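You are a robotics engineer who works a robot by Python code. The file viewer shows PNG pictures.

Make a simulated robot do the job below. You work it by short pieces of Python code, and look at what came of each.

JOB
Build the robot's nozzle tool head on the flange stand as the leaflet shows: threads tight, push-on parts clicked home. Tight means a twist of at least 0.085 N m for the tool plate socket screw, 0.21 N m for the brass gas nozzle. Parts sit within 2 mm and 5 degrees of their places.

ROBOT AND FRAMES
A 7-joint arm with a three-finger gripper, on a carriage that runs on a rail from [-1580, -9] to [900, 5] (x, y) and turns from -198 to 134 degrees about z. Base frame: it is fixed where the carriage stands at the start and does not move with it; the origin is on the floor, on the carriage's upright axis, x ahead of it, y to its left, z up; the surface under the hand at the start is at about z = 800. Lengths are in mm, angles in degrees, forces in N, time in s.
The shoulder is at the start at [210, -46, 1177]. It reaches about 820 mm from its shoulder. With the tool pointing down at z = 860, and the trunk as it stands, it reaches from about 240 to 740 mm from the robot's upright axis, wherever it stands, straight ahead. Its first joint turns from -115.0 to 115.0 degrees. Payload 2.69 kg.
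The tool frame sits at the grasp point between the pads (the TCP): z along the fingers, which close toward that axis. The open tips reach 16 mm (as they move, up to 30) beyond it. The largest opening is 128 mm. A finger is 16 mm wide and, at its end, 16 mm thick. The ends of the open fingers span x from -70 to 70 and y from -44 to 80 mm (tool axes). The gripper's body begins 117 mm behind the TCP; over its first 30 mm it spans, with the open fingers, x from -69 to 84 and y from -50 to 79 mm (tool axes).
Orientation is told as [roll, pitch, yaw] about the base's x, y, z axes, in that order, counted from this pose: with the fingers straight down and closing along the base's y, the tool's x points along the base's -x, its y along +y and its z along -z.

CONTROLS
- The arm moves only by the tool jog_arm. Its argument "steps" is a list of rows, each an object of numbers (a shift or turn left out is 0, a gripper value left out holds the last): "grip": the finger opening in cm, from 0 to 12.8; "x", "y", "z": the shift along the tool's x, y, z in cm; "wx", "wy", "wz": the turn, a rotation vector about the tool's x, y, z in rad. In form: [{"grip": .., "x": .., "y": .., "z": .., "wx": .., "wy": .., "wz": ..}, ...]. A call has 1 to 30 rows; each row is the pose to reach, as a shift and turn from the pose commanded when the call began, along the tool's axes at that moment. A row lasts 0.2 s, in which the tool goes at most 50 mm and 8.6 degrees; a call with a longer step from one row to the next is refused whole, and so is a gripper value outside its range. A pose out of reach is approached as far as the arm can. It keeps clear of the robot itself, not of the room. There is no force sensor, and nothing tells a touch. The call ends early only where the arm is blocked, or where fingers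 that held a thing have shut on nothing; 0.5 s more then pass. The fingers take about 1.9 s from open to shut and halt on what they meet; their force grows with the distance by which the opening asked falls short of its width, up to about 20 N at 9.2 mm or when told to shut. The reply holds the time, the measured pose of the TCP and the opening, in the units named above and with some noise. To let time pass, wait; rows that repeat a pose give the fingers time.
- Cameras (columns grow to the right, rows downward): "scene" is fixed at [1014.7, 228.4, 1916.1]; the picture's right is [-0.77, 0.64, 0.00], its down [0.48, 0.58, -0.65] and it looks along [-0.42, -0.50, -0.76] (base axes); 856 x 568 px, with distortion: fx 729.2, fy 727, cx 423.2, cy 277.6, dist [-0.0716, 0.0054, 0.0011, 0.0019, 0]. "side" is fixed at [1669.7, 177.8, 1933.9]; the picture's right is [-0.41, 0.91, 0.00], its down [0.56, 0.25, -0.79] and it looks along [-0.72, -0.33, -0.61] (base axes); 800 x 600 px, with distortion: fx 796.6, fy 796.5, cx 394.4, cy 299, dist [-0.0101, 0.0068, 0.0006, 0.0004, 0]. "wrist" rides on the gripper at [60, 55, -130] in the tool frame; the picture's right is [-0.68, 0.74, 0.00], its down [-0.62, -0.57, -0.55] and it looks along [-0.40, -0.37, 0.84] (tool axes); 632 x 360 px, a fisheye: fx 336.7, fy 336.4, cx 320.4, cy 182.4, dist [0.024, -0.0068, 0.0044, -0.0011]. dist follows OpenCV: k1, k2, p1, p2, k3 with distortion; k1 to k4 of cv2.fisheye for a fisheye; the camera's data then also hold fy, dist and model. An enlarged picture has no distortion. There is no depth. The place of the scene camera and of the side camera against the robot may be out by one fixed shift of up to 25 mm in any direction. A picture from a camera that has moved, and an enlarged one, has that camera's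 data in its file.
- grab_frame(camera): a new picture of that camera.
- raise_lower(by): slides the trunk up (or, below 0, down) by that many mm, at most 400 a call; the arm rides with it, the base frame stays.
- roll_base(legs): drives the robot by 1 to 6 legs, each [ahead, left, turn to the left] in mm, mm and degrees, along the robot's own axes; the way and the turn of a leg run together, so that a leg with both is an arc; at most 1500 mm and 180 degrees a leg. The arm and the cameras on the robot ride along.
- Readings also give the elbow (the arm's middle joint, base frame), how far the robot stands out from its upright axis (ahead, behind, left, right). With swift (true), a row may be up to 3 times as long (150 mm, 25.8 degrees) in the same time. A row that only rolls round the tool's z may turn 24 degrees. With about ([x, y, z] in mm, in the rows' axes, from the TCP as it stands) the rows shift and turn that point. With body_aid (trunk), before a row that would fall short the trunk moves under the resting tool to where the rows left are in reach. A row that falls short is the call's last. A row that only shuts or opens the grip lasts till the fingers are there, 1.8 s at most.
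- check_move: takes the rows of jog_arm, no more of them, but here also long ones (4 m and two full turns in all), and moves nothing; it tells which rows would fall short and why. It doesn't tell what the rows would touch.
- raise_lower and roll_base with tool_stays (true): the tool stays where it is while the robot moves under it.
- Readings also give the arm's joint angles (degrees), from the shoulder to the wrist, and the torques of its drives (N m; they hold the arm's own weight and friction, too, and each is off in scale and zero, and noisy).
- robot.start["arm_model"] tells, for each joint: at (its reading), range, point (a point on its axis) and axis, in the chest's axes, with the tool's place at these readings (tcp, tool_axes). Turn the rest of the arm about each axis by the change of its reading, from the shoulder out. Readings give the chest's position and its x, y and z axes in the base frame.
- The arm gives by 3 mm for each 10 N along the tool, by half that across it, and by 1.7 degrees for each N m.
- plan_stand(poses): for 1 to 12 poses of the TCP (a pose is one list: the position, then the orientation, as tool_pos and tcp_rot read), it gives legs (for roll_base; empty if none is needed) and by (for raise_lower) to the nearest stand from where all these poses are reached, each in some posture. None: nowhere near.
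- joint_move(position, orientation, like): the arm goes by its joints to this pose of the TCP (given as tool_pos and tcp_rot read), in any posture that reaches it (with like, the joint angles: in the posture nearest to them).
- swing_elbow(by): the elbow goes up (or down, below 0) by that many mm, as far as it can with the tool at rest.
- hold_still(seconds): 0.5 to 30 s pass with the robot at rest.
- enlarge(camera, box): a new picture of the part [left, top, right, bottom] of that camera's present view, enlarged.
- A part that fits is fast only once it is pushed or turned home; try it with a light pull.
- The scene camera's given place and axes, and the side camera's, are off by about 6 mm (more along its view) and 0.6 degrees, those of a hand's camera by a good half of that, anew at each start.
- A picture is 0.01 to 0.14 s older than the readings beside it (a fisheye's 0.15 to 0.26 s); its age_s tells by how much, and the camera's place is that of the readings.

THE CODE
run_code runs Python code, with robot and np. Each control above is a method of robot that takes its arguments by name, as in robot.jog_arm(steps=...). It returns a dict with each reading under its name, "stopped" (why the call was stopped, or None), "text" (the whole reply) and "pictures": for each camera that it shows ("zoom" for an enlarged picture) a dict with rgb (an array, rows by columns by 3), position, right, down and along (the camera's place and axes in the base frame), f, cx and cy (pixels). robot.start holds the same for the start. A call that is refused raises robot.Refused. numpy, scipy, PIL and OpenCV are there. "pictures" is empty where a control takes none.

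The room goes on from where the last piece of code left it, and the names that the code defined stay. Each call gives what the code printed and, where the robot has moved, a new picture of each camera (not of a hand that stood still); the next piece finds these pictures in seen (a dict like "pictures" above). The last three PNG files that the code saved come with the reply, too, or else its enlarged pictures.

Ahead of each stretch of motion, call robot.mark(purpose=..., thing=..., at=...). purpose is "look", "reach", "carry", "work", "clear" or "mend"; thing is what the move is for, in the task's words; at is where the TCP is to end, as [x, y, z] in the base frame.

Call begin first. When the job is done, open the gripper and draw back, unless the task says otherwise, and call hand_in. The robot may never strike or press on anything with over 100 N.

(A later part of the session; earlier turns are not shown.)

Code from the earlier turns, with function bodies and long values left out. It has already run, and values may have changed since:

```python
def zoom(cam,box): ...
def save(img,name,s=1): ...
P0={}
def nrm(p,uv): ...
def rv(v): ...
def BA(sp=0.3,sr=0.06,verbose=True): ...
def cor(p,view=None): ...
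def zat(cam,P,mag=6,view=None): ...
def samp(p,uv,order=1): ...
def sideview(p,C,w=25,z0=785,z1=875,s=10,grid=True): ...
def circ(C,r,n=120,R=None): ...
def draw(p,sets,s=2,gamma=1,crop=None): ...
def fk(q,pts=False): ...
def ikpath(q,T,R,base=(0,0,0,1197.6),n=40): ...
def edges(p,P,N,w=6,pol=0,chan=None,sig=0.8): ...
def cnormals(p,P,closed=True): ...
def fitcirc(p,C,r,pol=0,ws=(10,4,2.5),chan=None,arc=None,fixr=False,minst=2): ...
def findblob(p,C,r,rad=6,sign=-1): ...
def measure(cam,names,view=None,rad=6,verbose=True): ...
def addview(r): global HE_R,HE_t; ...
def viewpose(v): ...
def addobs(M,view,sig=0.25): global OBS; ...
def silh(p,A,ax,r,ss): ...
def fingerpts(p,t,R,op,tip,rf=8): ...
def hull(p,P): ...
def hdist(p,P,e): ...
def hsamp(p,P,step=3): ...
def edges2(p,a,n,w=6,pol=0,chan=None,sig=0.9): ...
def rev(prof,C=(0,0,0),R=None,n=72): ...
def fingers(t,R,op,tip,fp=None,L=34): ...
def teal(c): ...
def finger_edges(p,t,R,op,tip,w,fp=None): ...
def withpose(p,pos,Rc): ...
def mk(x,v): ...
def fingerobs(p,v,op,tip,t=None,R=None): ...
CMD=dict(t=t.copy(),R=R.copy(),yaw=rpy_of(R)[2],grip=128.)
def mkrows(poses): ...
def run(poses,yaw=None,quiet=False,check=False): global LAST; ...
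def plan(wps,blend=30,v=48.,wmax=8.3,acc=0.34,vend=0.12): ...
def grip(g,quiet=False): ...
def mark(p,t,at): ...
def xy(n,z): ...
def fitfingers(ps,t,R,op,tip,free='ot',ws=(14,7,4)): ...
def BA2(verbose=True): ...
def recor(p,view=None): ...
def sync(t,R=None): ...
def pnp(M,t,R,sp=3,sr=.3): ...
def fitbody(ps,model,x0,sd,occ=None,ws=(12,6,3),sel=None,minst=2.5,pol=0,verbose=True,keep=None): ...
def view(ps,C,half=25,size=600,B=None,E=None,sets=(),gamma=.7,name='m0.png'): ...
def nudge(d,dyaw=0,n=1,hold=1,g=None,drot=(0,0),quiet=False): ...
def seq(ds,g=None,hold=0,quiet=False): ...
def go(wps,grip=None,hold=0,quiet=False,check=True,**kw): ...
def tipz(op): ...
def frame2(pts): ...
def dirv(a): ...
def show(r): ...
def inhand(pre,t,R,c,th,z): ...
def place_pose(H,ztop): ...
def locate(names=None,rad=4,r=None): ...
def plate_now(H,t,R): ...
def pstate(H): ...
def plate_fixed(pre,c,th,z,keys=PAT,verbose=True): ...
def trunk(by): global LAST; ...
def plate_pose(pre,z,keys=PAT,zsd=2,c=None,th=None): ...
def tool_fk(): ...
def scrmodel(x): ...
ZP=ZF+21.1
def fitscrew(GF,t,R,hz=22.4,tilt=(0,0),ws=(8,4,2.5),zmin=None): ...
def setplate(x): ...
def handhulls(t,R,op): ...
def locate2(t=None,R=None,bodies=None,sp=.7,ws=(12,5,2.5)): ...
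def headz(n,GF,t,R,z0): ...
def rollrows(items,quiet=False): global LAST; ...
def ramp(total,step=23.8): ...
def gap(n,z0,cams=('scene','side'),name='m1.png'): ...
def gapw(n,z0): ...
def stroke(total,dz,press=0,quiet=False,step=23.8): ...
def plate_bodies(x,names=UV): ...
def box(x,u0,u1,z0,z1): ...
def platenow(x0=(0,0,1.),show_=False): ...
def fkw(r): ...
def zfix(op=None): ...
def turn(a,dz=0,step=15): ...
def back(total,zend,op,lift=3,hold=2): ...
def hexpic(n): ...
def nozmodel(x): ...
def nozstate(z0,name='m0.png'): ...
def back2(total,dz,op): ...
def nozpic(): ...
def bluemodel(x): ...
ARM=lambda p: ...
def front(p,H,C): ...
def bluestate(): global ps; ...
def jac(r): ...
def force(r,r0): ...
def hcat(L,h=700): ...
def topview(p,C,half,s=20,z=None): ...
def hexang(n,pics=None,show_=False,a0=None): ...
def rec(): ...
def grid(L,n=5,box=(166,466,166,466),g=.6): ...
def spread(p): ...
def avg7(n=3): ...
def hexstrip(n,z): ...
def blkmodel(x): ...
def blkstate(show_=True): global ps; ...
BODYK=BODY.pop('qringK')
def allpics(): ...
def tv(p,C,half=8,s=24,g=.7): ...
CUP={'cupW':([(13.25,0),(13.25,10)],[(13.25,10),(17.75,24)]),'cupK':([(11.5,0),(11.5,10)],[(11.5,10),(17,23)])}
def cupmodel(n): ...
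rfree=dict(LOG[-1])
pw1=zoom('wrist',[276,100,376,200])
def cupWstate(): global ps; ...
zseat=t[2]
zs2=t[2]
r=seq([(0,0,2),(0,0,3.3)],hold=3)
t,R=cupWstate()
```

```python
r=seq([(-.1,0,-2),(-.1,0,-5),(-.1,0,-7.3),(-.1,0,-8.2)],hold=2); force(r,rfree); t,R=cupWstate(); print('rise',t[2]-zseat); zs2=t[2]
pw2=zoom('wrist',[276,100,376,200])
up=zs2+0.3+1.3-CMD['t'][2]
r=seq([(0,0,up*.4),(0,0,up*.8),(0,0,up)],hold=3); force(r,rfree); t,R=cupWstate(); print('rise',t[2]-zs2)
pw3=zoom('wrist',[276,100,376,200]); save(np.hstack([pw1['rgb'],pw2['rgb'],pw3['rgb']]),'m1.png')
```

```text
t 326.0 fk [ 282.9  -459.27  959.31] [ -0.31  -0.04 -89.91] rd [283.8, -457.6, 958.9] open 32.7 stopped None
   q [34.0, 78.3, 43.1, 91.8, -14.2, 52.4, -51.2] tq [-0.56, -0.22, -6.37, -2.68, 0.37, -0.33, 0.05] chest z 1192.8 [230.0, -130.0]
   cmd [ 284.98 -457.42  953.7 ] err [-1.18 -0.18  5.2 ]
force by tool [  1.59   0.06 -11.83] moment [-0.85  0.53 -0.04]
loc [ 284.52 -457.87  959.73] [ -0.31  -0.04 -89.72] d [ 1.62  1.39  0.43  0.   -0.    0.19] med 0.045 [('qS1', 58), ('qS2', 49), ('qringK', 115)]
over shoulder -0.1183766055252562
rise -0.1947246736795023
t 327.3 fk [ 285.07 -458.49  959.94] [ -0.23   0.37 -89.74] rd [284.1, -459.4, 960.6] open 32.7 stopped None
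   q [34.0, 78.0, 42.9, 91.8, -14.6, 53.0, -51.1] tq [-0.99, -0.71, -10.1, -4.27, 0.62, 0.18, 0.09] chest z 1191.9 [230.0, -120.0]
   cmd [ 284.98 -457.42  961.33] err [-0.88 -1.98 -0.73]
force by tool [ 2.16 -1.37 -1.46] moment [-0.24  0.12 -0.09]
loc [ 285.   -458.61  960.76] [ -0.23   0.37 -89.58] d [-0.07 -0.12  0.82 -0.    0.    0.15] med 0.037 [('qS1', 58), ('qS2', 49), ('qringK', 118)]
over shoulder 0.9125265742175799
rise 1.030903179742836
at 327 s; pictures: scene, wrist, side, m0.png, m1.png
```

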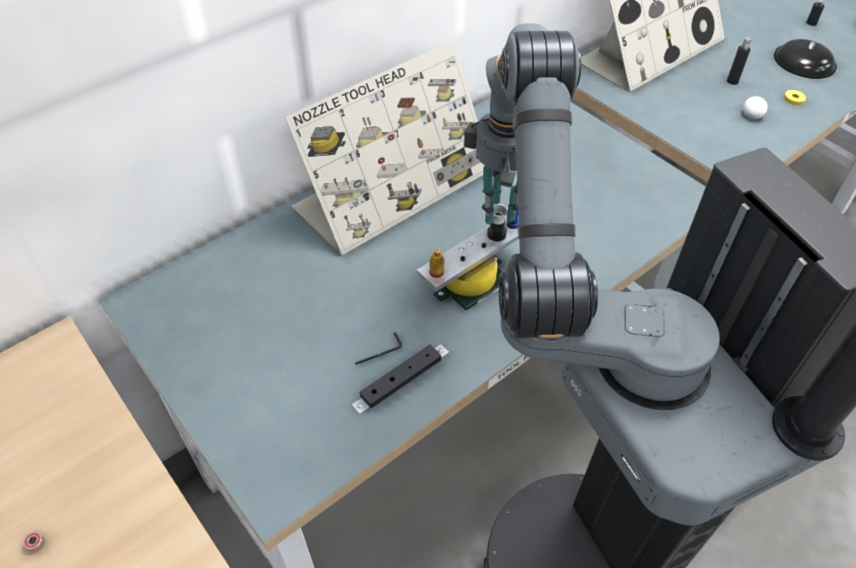

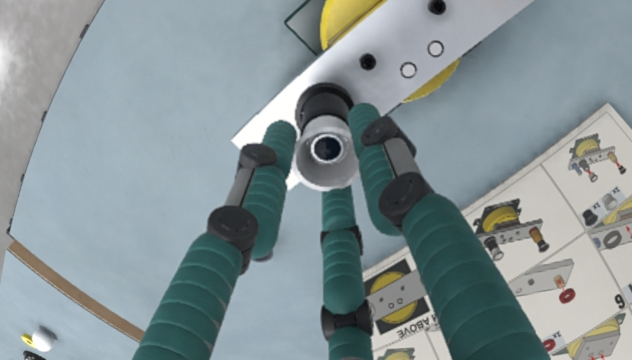

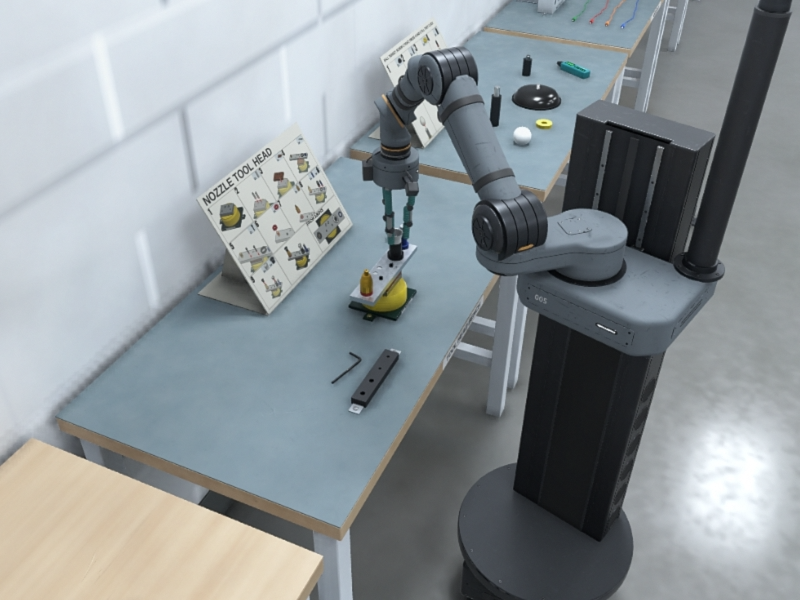

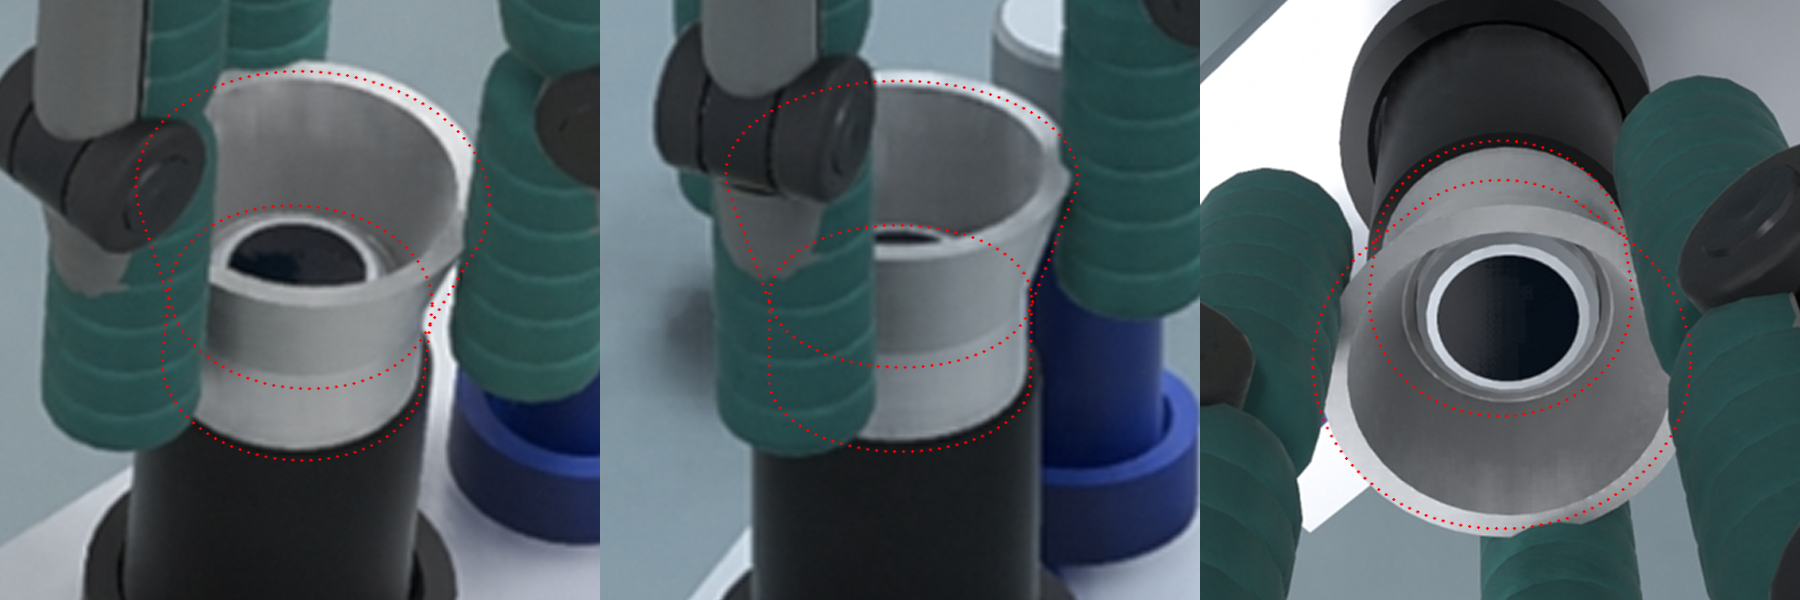

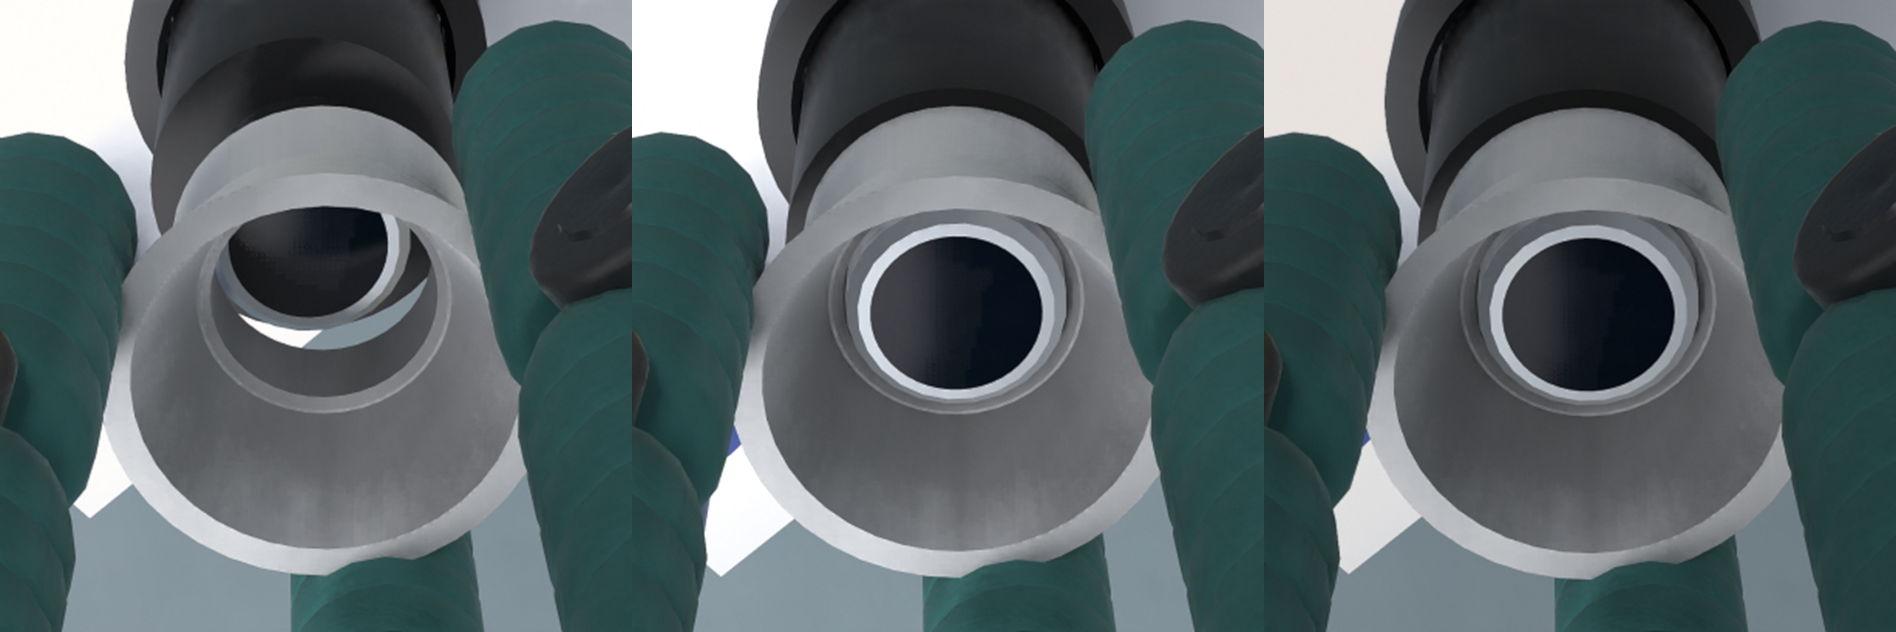

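```python
zc=CMD['t'][2]
Zs=[965,969.5,972,972.3,971,969,966.5,964,961.5,959.5,957.5,956.5,956.5,958.5,960.5,961.6]
r=seq([(-.15,0,z-zc) for z in Zs],hold=3); force(r,rfree); t,R=cupWstate(); print('rise',t[2]-zs2)
pw3=zoom('wrist',[276,100,376,200]); save(np.hstack([pw2['rgb'],pw3['rgb']]),'m1.png')
```

```text
t 331.2 fk [ 284.36 -458.27  959.94] [ -0.14   0.22 -89.74] rd [284.1, -459.2, 960.6] open 32.7 stopped None
   q [34.2, 78.0, 42.8, 92.0, -14.3, 52.8, -51.4] tq [-0.25, 0.46, -10.26, -4.04, 0.31, 0.05, 0.0] chest z 1191.9 [230.0, -120.0]
   cmd [ 284.83 -457.42  961.6 ] err [-0.73 -1.78 -1.  ]
force by tool [ 1.44  2.41 -1.48] moment [-1.15  0.24 -0.01]
loc [ 284.99 -458.26  960.75] [ -0.14   0.22 -89.59] d [ 0.63  0.01  0.81  0.   -0.    0.14] med 0.039 [('qS1', 58), ('qS2', 48), ('qringK', 117)]
over shoulder 0.9035870108454702
rise 1.0219636163707264
at 331 s; pictures: scene, wrist, side, m0.png, m1.png
```

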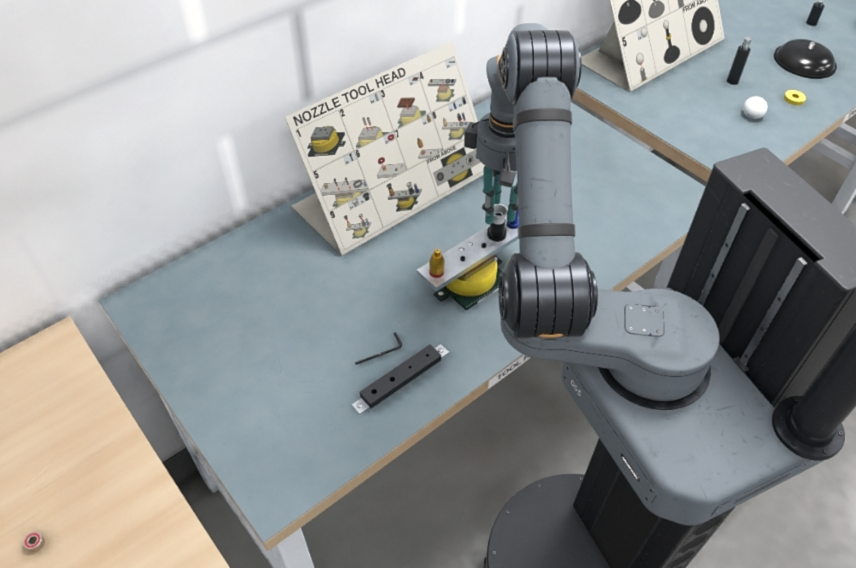

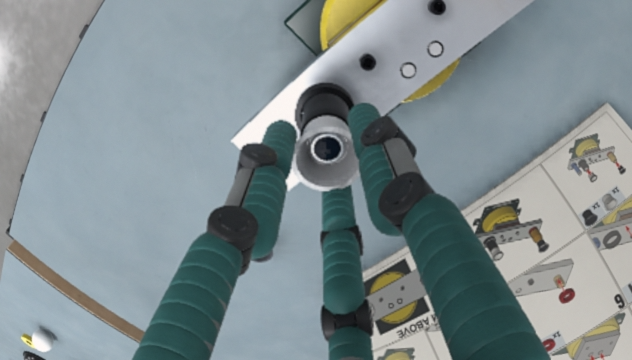

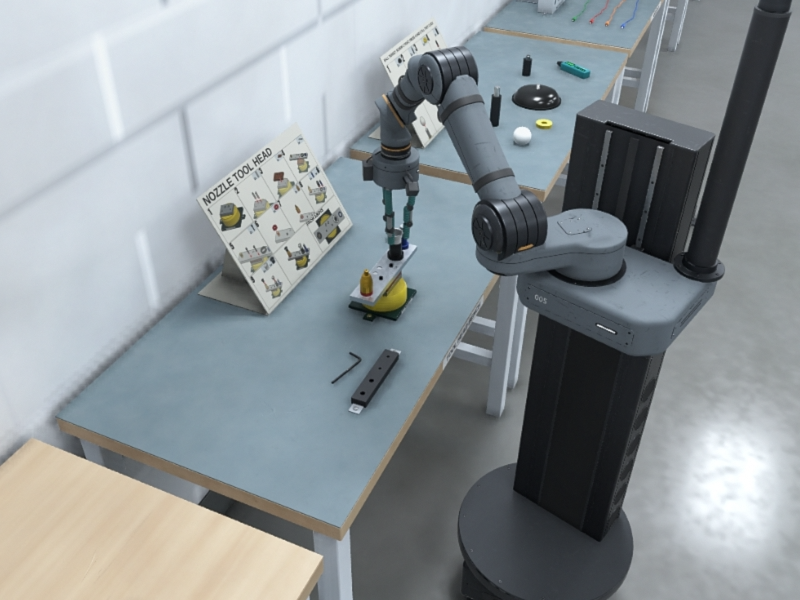

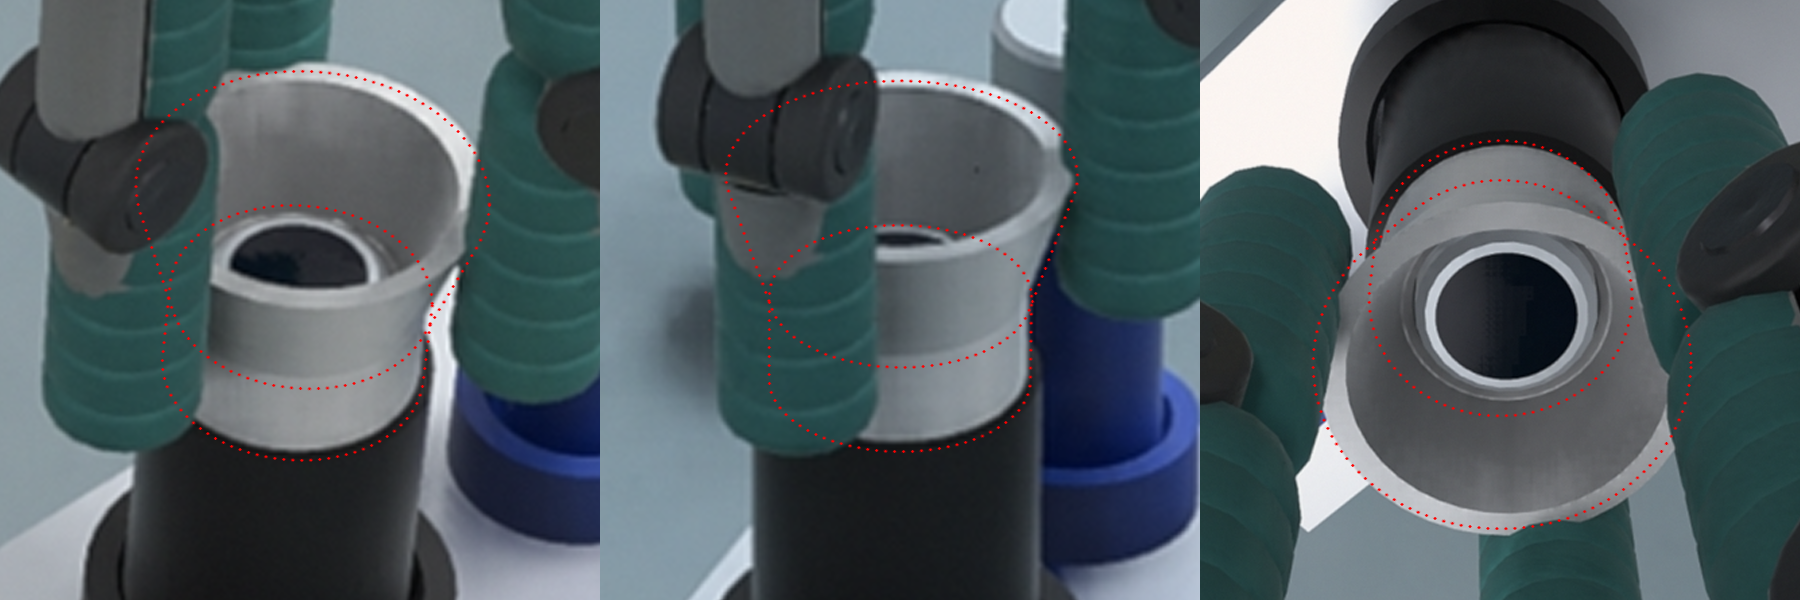

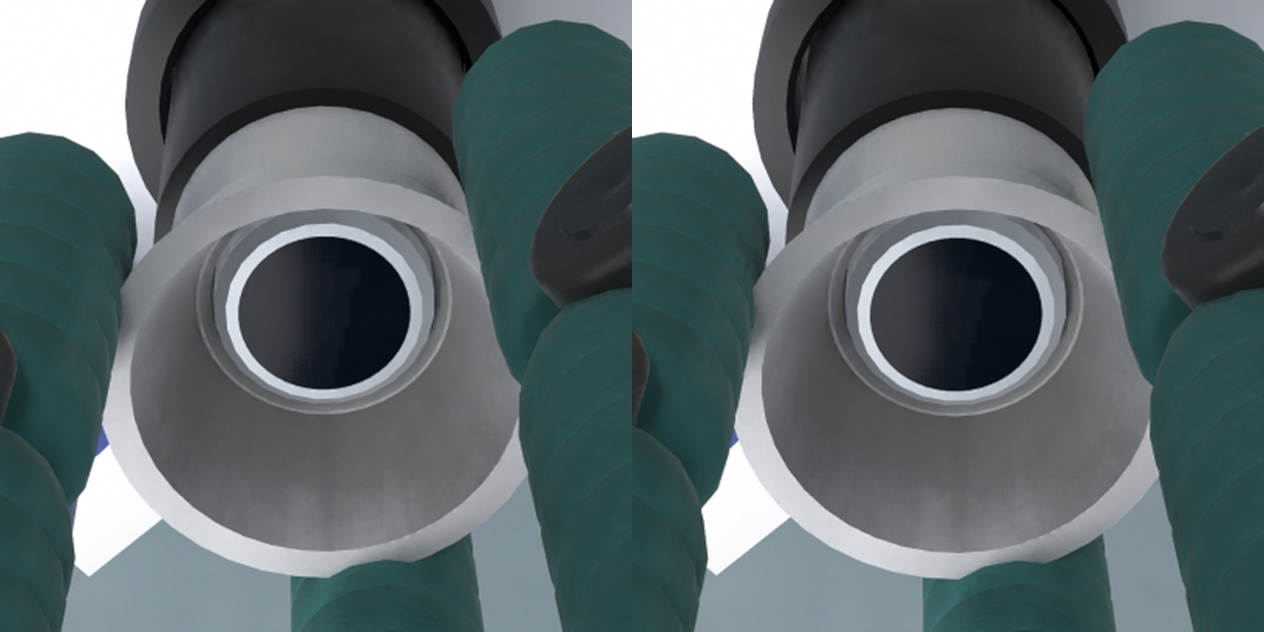

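```python
zc=CMD['t'][2]; dx,dy=284.4-CMD['t'][0],-457.2-CMD['t'][1]
Zs=[966,972,976,977,976,973.5,971,968.5,965.5,962.5,960,957.5,955,954,954,954,956.5,959.5,961.3,962]
r=seq([(dx,dy,z-zc) for z in Zs],hold=3); force(r,rfree); t,R=cupWstate(); print('rise',t[2]-zs2)
pw3=zoom('wrist',[276,100,376,200]); save(np.hstack([pw2['rgb'],pw3['rgb']]),'m1.png')
```

```text
t 335.9 fk [ 282.95 -457.89  959.3 ] [  0.14   0.22 -89.8 ] rd [282.7, -459.0, 960.0] open 32.7 stopped None
   q [34.7, 77.8, 42.9, 92.0, -14.0, 52.9, -51.9] tq [0.74, 0.64, -10.58, -4.52, -0.38, -0.26, -0.01] chest z 1191.9 [230.0, -120.0]
   cmd [ 284.4 -457.2  962. ] err [-1.7 -1.8 -2. ]
force by tool [-1.19  0.52 -0.49] moment [-0.03  0.26  0.03]
loc [ 283.36 -458.02  960.12] [  0.14   0.22 -89.66] d [ 0.41 -0.13  0.83 -0.   -0.    0.14] med 0.039 [('qS1', 60), ('qS2', 46), ('qringK', 116)]
over shoulder 0.27202189411146094
rise 0.39039849963671713
at 336 s; pictures: scene, wrist, side, m0.png, m1.png
```

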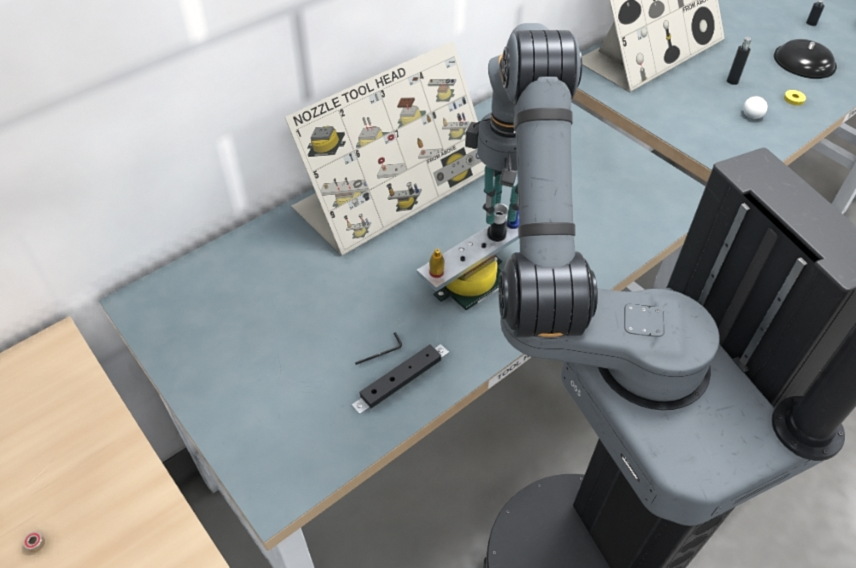

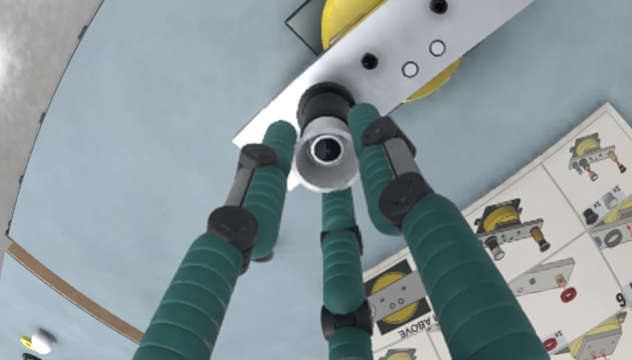

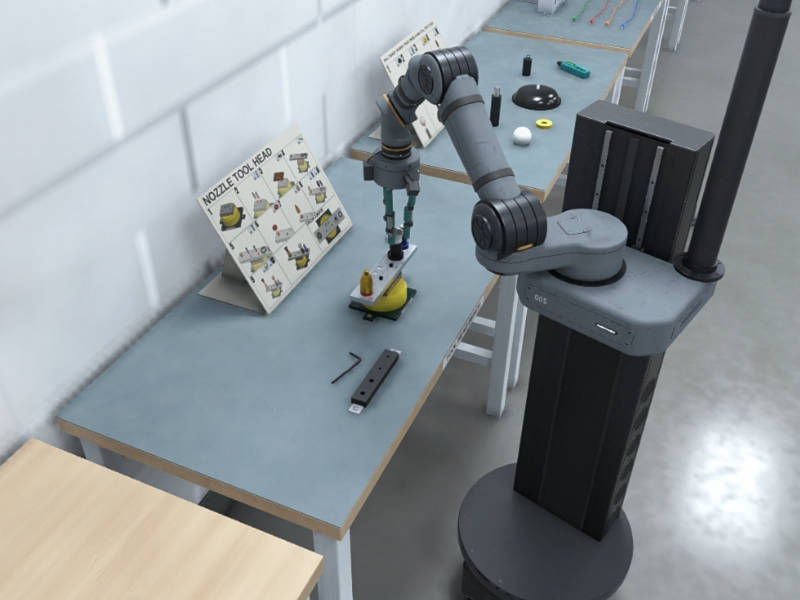

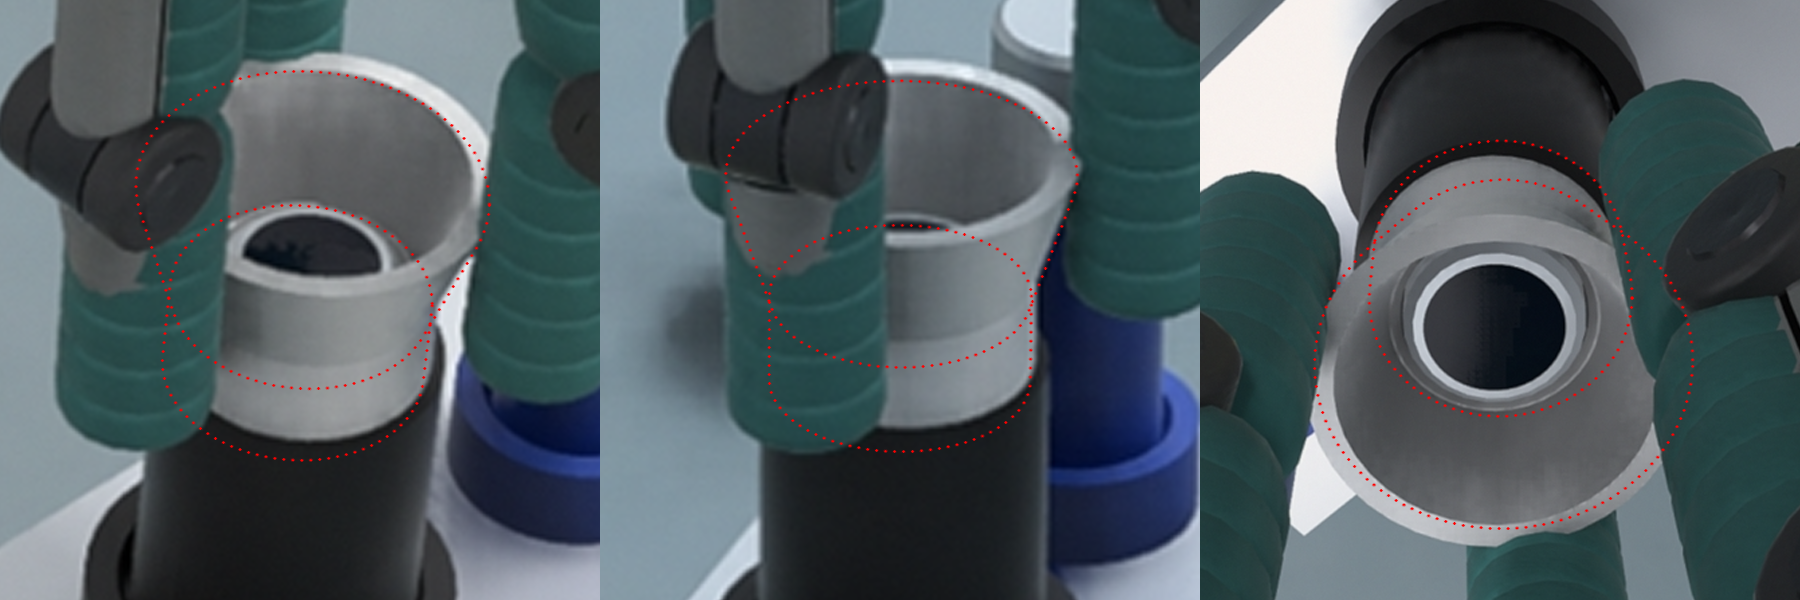

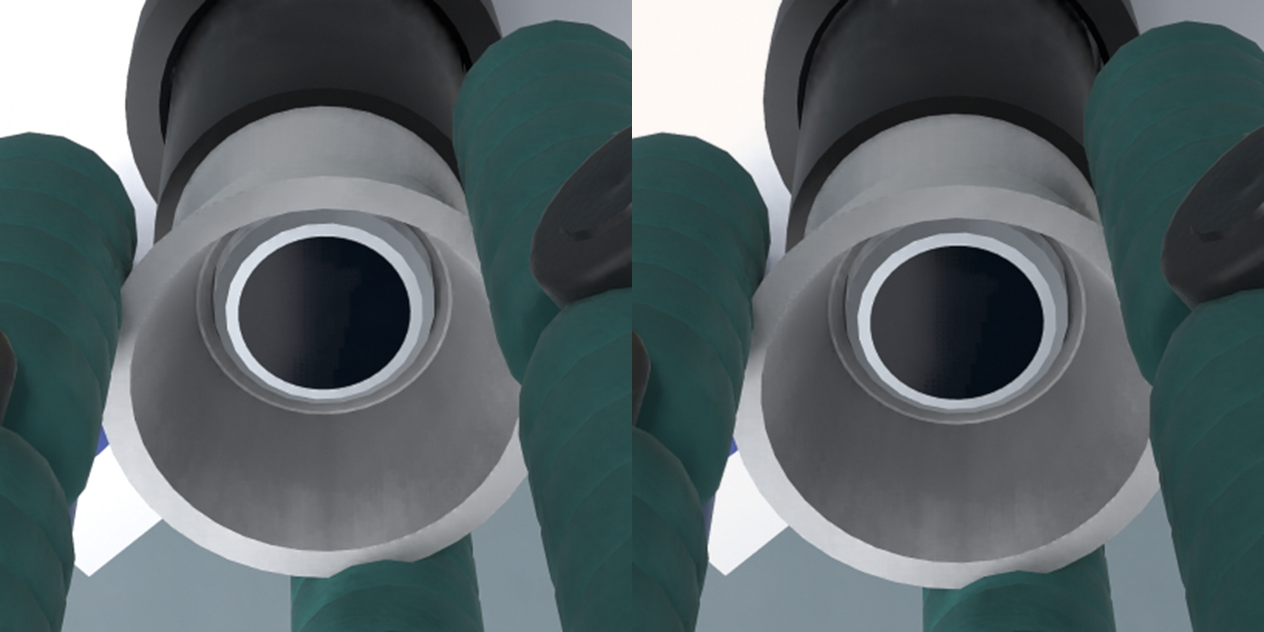

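```python
def stackmodel(x):
    """x: foot xyz, top xy"""
    top=np.array([x[3],x[4],x[2]+64.4]); a=top-x[:3]; a/=np.linalg.norm(a); Rr=rv(np.degrees(np.cross([0,0,1],a)))
    return [rev([(14.3,10),(14.3,39.7),(14,40.1)],x[:3],Rr)]+[rev(pr,x[:3]+a*40.1,Rr) for pr in CUP['cupW']]
def stackfit(t,R,z0,pics=None,name='m1.png'):
    op=LAST['opening']; C=xy('qringK',918); pp=pics or [zat(c,C,9 if c!='wrist' else 4.5,'now') for c in ('scene','side','wrist')]
    HH=handhulls(t,R,op); RG=[rev(BODYK,P0['qringK'])]
    x=fitbody(pp,stackmodel,[*P0['qringK'][:2],z0,t[0],t[1]],[.2,.2,1,.5,.5],occ=lambda p:front(p,HH,t)+RG,ws=(6,4,3))
    print('foot off',x[:2]-P0['qringK'][:2],'height',x[2]-ZP,'top off',x[3:]-P0['qringK'][:2],'top-tool',x[3:]-t[:2])
    view(pp,C,half=38,B=fitbody.B,E=fitbody.E,name=name); return x
xs=stackfit(t,R,ZP+2.2)
```

```text
fit [ 283.75 -457.2   882.57  283.19 -458.08] d [-0.53  0.81  0.12 -0.16 -0.07] med 0.057 [('scene', 60), ('scene', 5), ('scene', 90), ('side', 78), ('side', 11), ('side', 66), ('wrist', 12), ('wrist', 116)]
foot off [-0.53  0.81] height 2.3213045885104293 top off [-1.09 -0.06] top-tool [-0.16 -0.07]
at 336 s; pictures: m1.png
```

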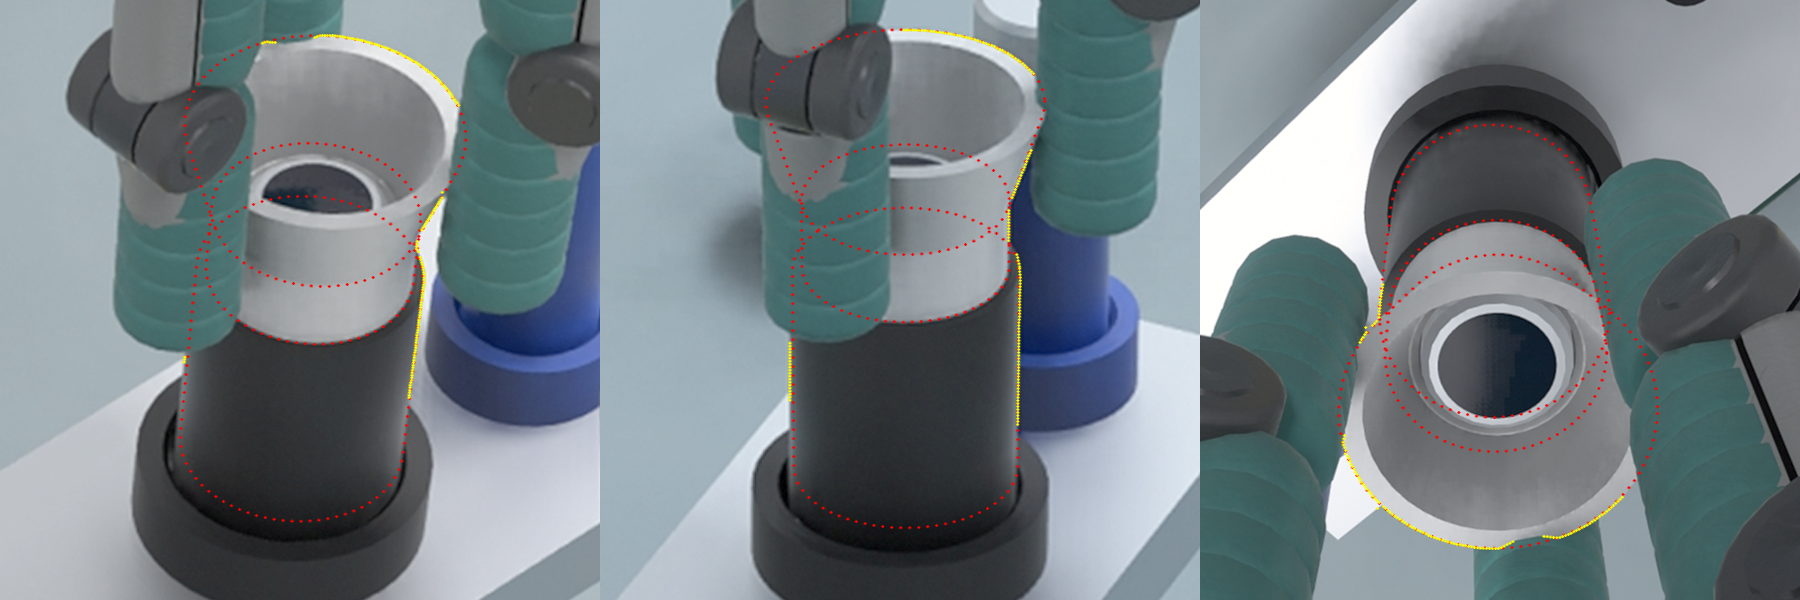

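```python
ZS=957.8; AIM=np.array([284.45,-457.85])
zc=CMD['t'][2]; dx,dy=284.85-CMD['t'][0],-457.2-CMD['t'][1]
Zs=[966,971,974,974.5,973.5,971,968.5,966,964,962.6]
r=seq([(dx,dy,z-zc) for z in Zs],hold=3)
def st2():
    global t,R
    dt=np.array(LAST['joint torques'])-[0,.22,-10.4,-4.3,.02,.06,.035]; F=np.linalg.lstsq(jac(LAST)[:3].T/np.array([.25,.22,.22,.2,.07,.06,.035])[:,None],dt/[.25,.22,.22,.2,.07,.06,.035],rcond=None)[0]
    t,R=cupWstate(); print('F',F,'off',t[:2]-AIM,'height',t[2]-ZS,'z err',t[2]-CMD['t'][2]); return F
F=st2()
```

```text
t 338.6 fk [ 284.28 -457.22  960.14] [ -0.1    0.23 -89.81] rd [284.2, -458.2, 961.0] open 32.7 stopped None
   q [34.4, 77.9, 42.6, 92.4, -14.2, 52.6, -51.4] tq [-0.17, 0.02, -10.08, -4.3, 0.08, 0.18, 0.02] chest z 1191.9 [230.0, -120.0]
   cmd [ 284.85 -457.2   962.6 ] err [-0.65 -1.   -1.6 ]
loc [ 284.64 -457.92  960.99] [ -0.1    0.23 -89.6 ] d [ 0.36 -0.7   0.85 -0.    0.    0.21] med 0.039 [('qS1', 57), ('qS2', 47), ('qringK', 117)]
over shoulder 1.1354310277706219
F [ 0.48  0.03 -0.33] off [ 0.19 -0.07] height 3.185431027770619 z err -1.6145689722294492
at 339 s; pictures: scene, wrist, side, m0.png
```

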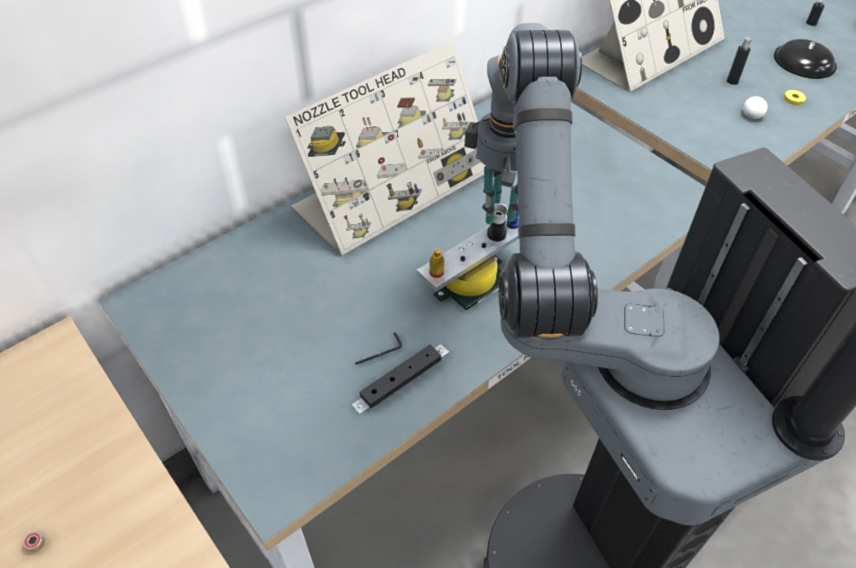

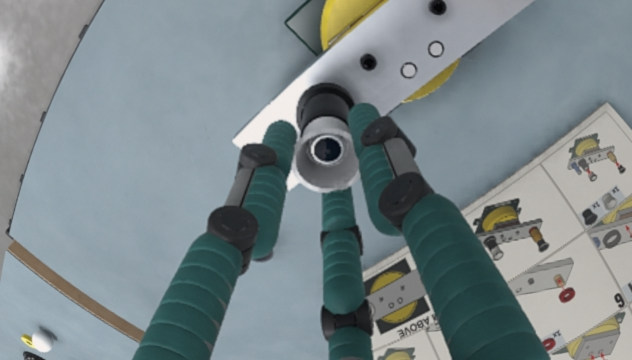

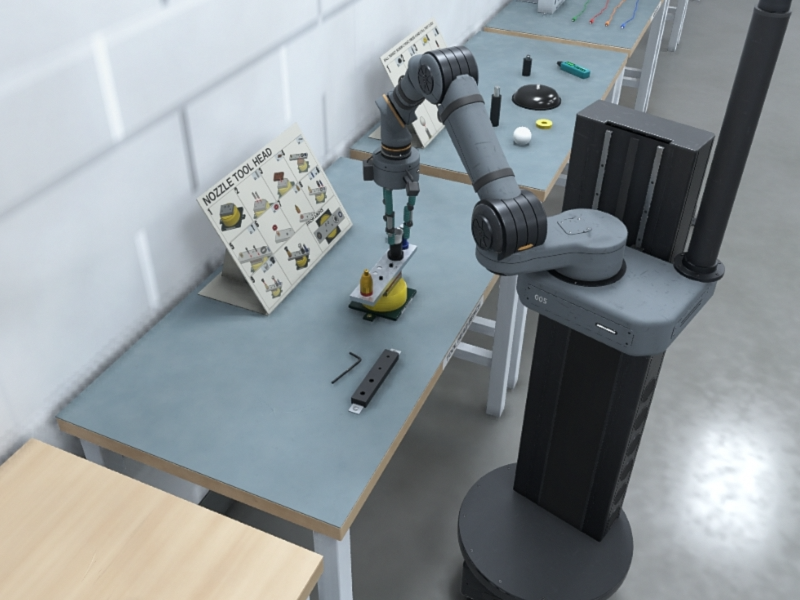

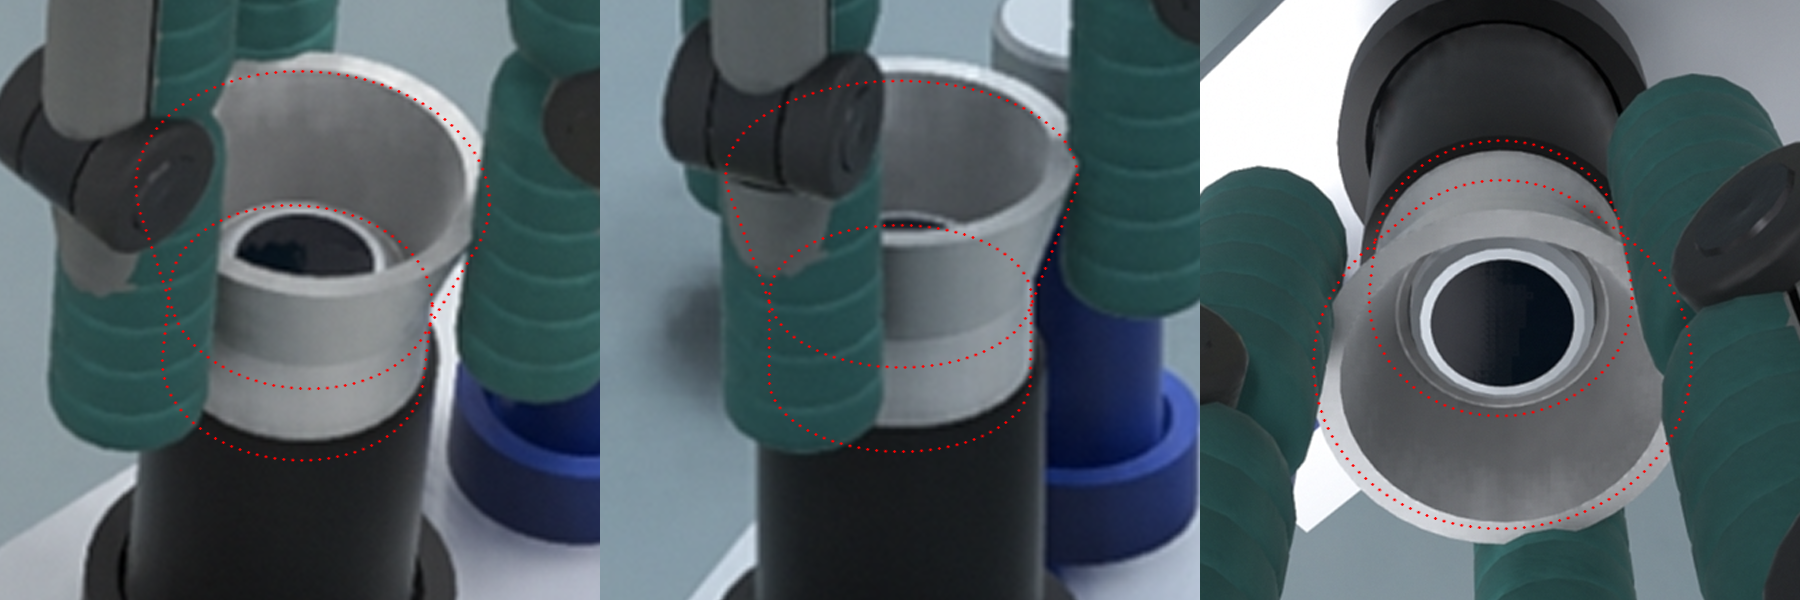

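```python
r=seq([(-.15,0,-1.5),(-.15,0,-3),(-.15,0,-4.3),(-.15,0,-5.2)],hold=3); F=st2()
pw3=zoom('wrist',[276,100,376,200]); xs=stackfit(t,R,ZP)
```

```text
t 340.1 fk [ 283.31 -457.49  957.4 ] [  0.01   0.08 -89.84] rd [284.5, -457.5, 958.1] open 32.7 stopped None
   q [34.5, 78.0, 43.0, 92.4, -13.8, 52.1, -51.6] tq [0.76, 0.49, -9.0, -3.58, -0.36, -0.1, 0.04] chest z 1191.9 [230.0, -120.0]
   cmd [ 284.7 -457.2  957.4] err [-0.2 -0.3  0.7]
loc [ 284.3  -457.82  958.28] [  0.02   0.08 -89.59] d [ 0.99 -0.33  0.88 -0.   -0.    0.25] med 0.038 [('qS1', 59), ('qS2', 48), ('qringK', 115)]
over shoulder -1.5716988651357013
F [-1.39  0.78 -3.71] off [-0.15  0.03] height 0.4783011348642958 z err 0.8783011348642731
fit [ 284.14 -457.36  880.53  284.12 -457.89] d [-0.14  0.65  0.28 -0.18 -0.07] med 0.057 [('scene', 51), ('scene', 4), ('scene', 89), ('side', 72), ('side', 10), ('side', 67), ('wrist', 8), ('wrist', 115)]
foot off [-0.14  0.65] height 0.27728625826057396 top off [-0.16  0.13] top-tool [-0.18 -0.07]
at 340 s; pictures: scene, wrist, side, m0.png, m1.png
```

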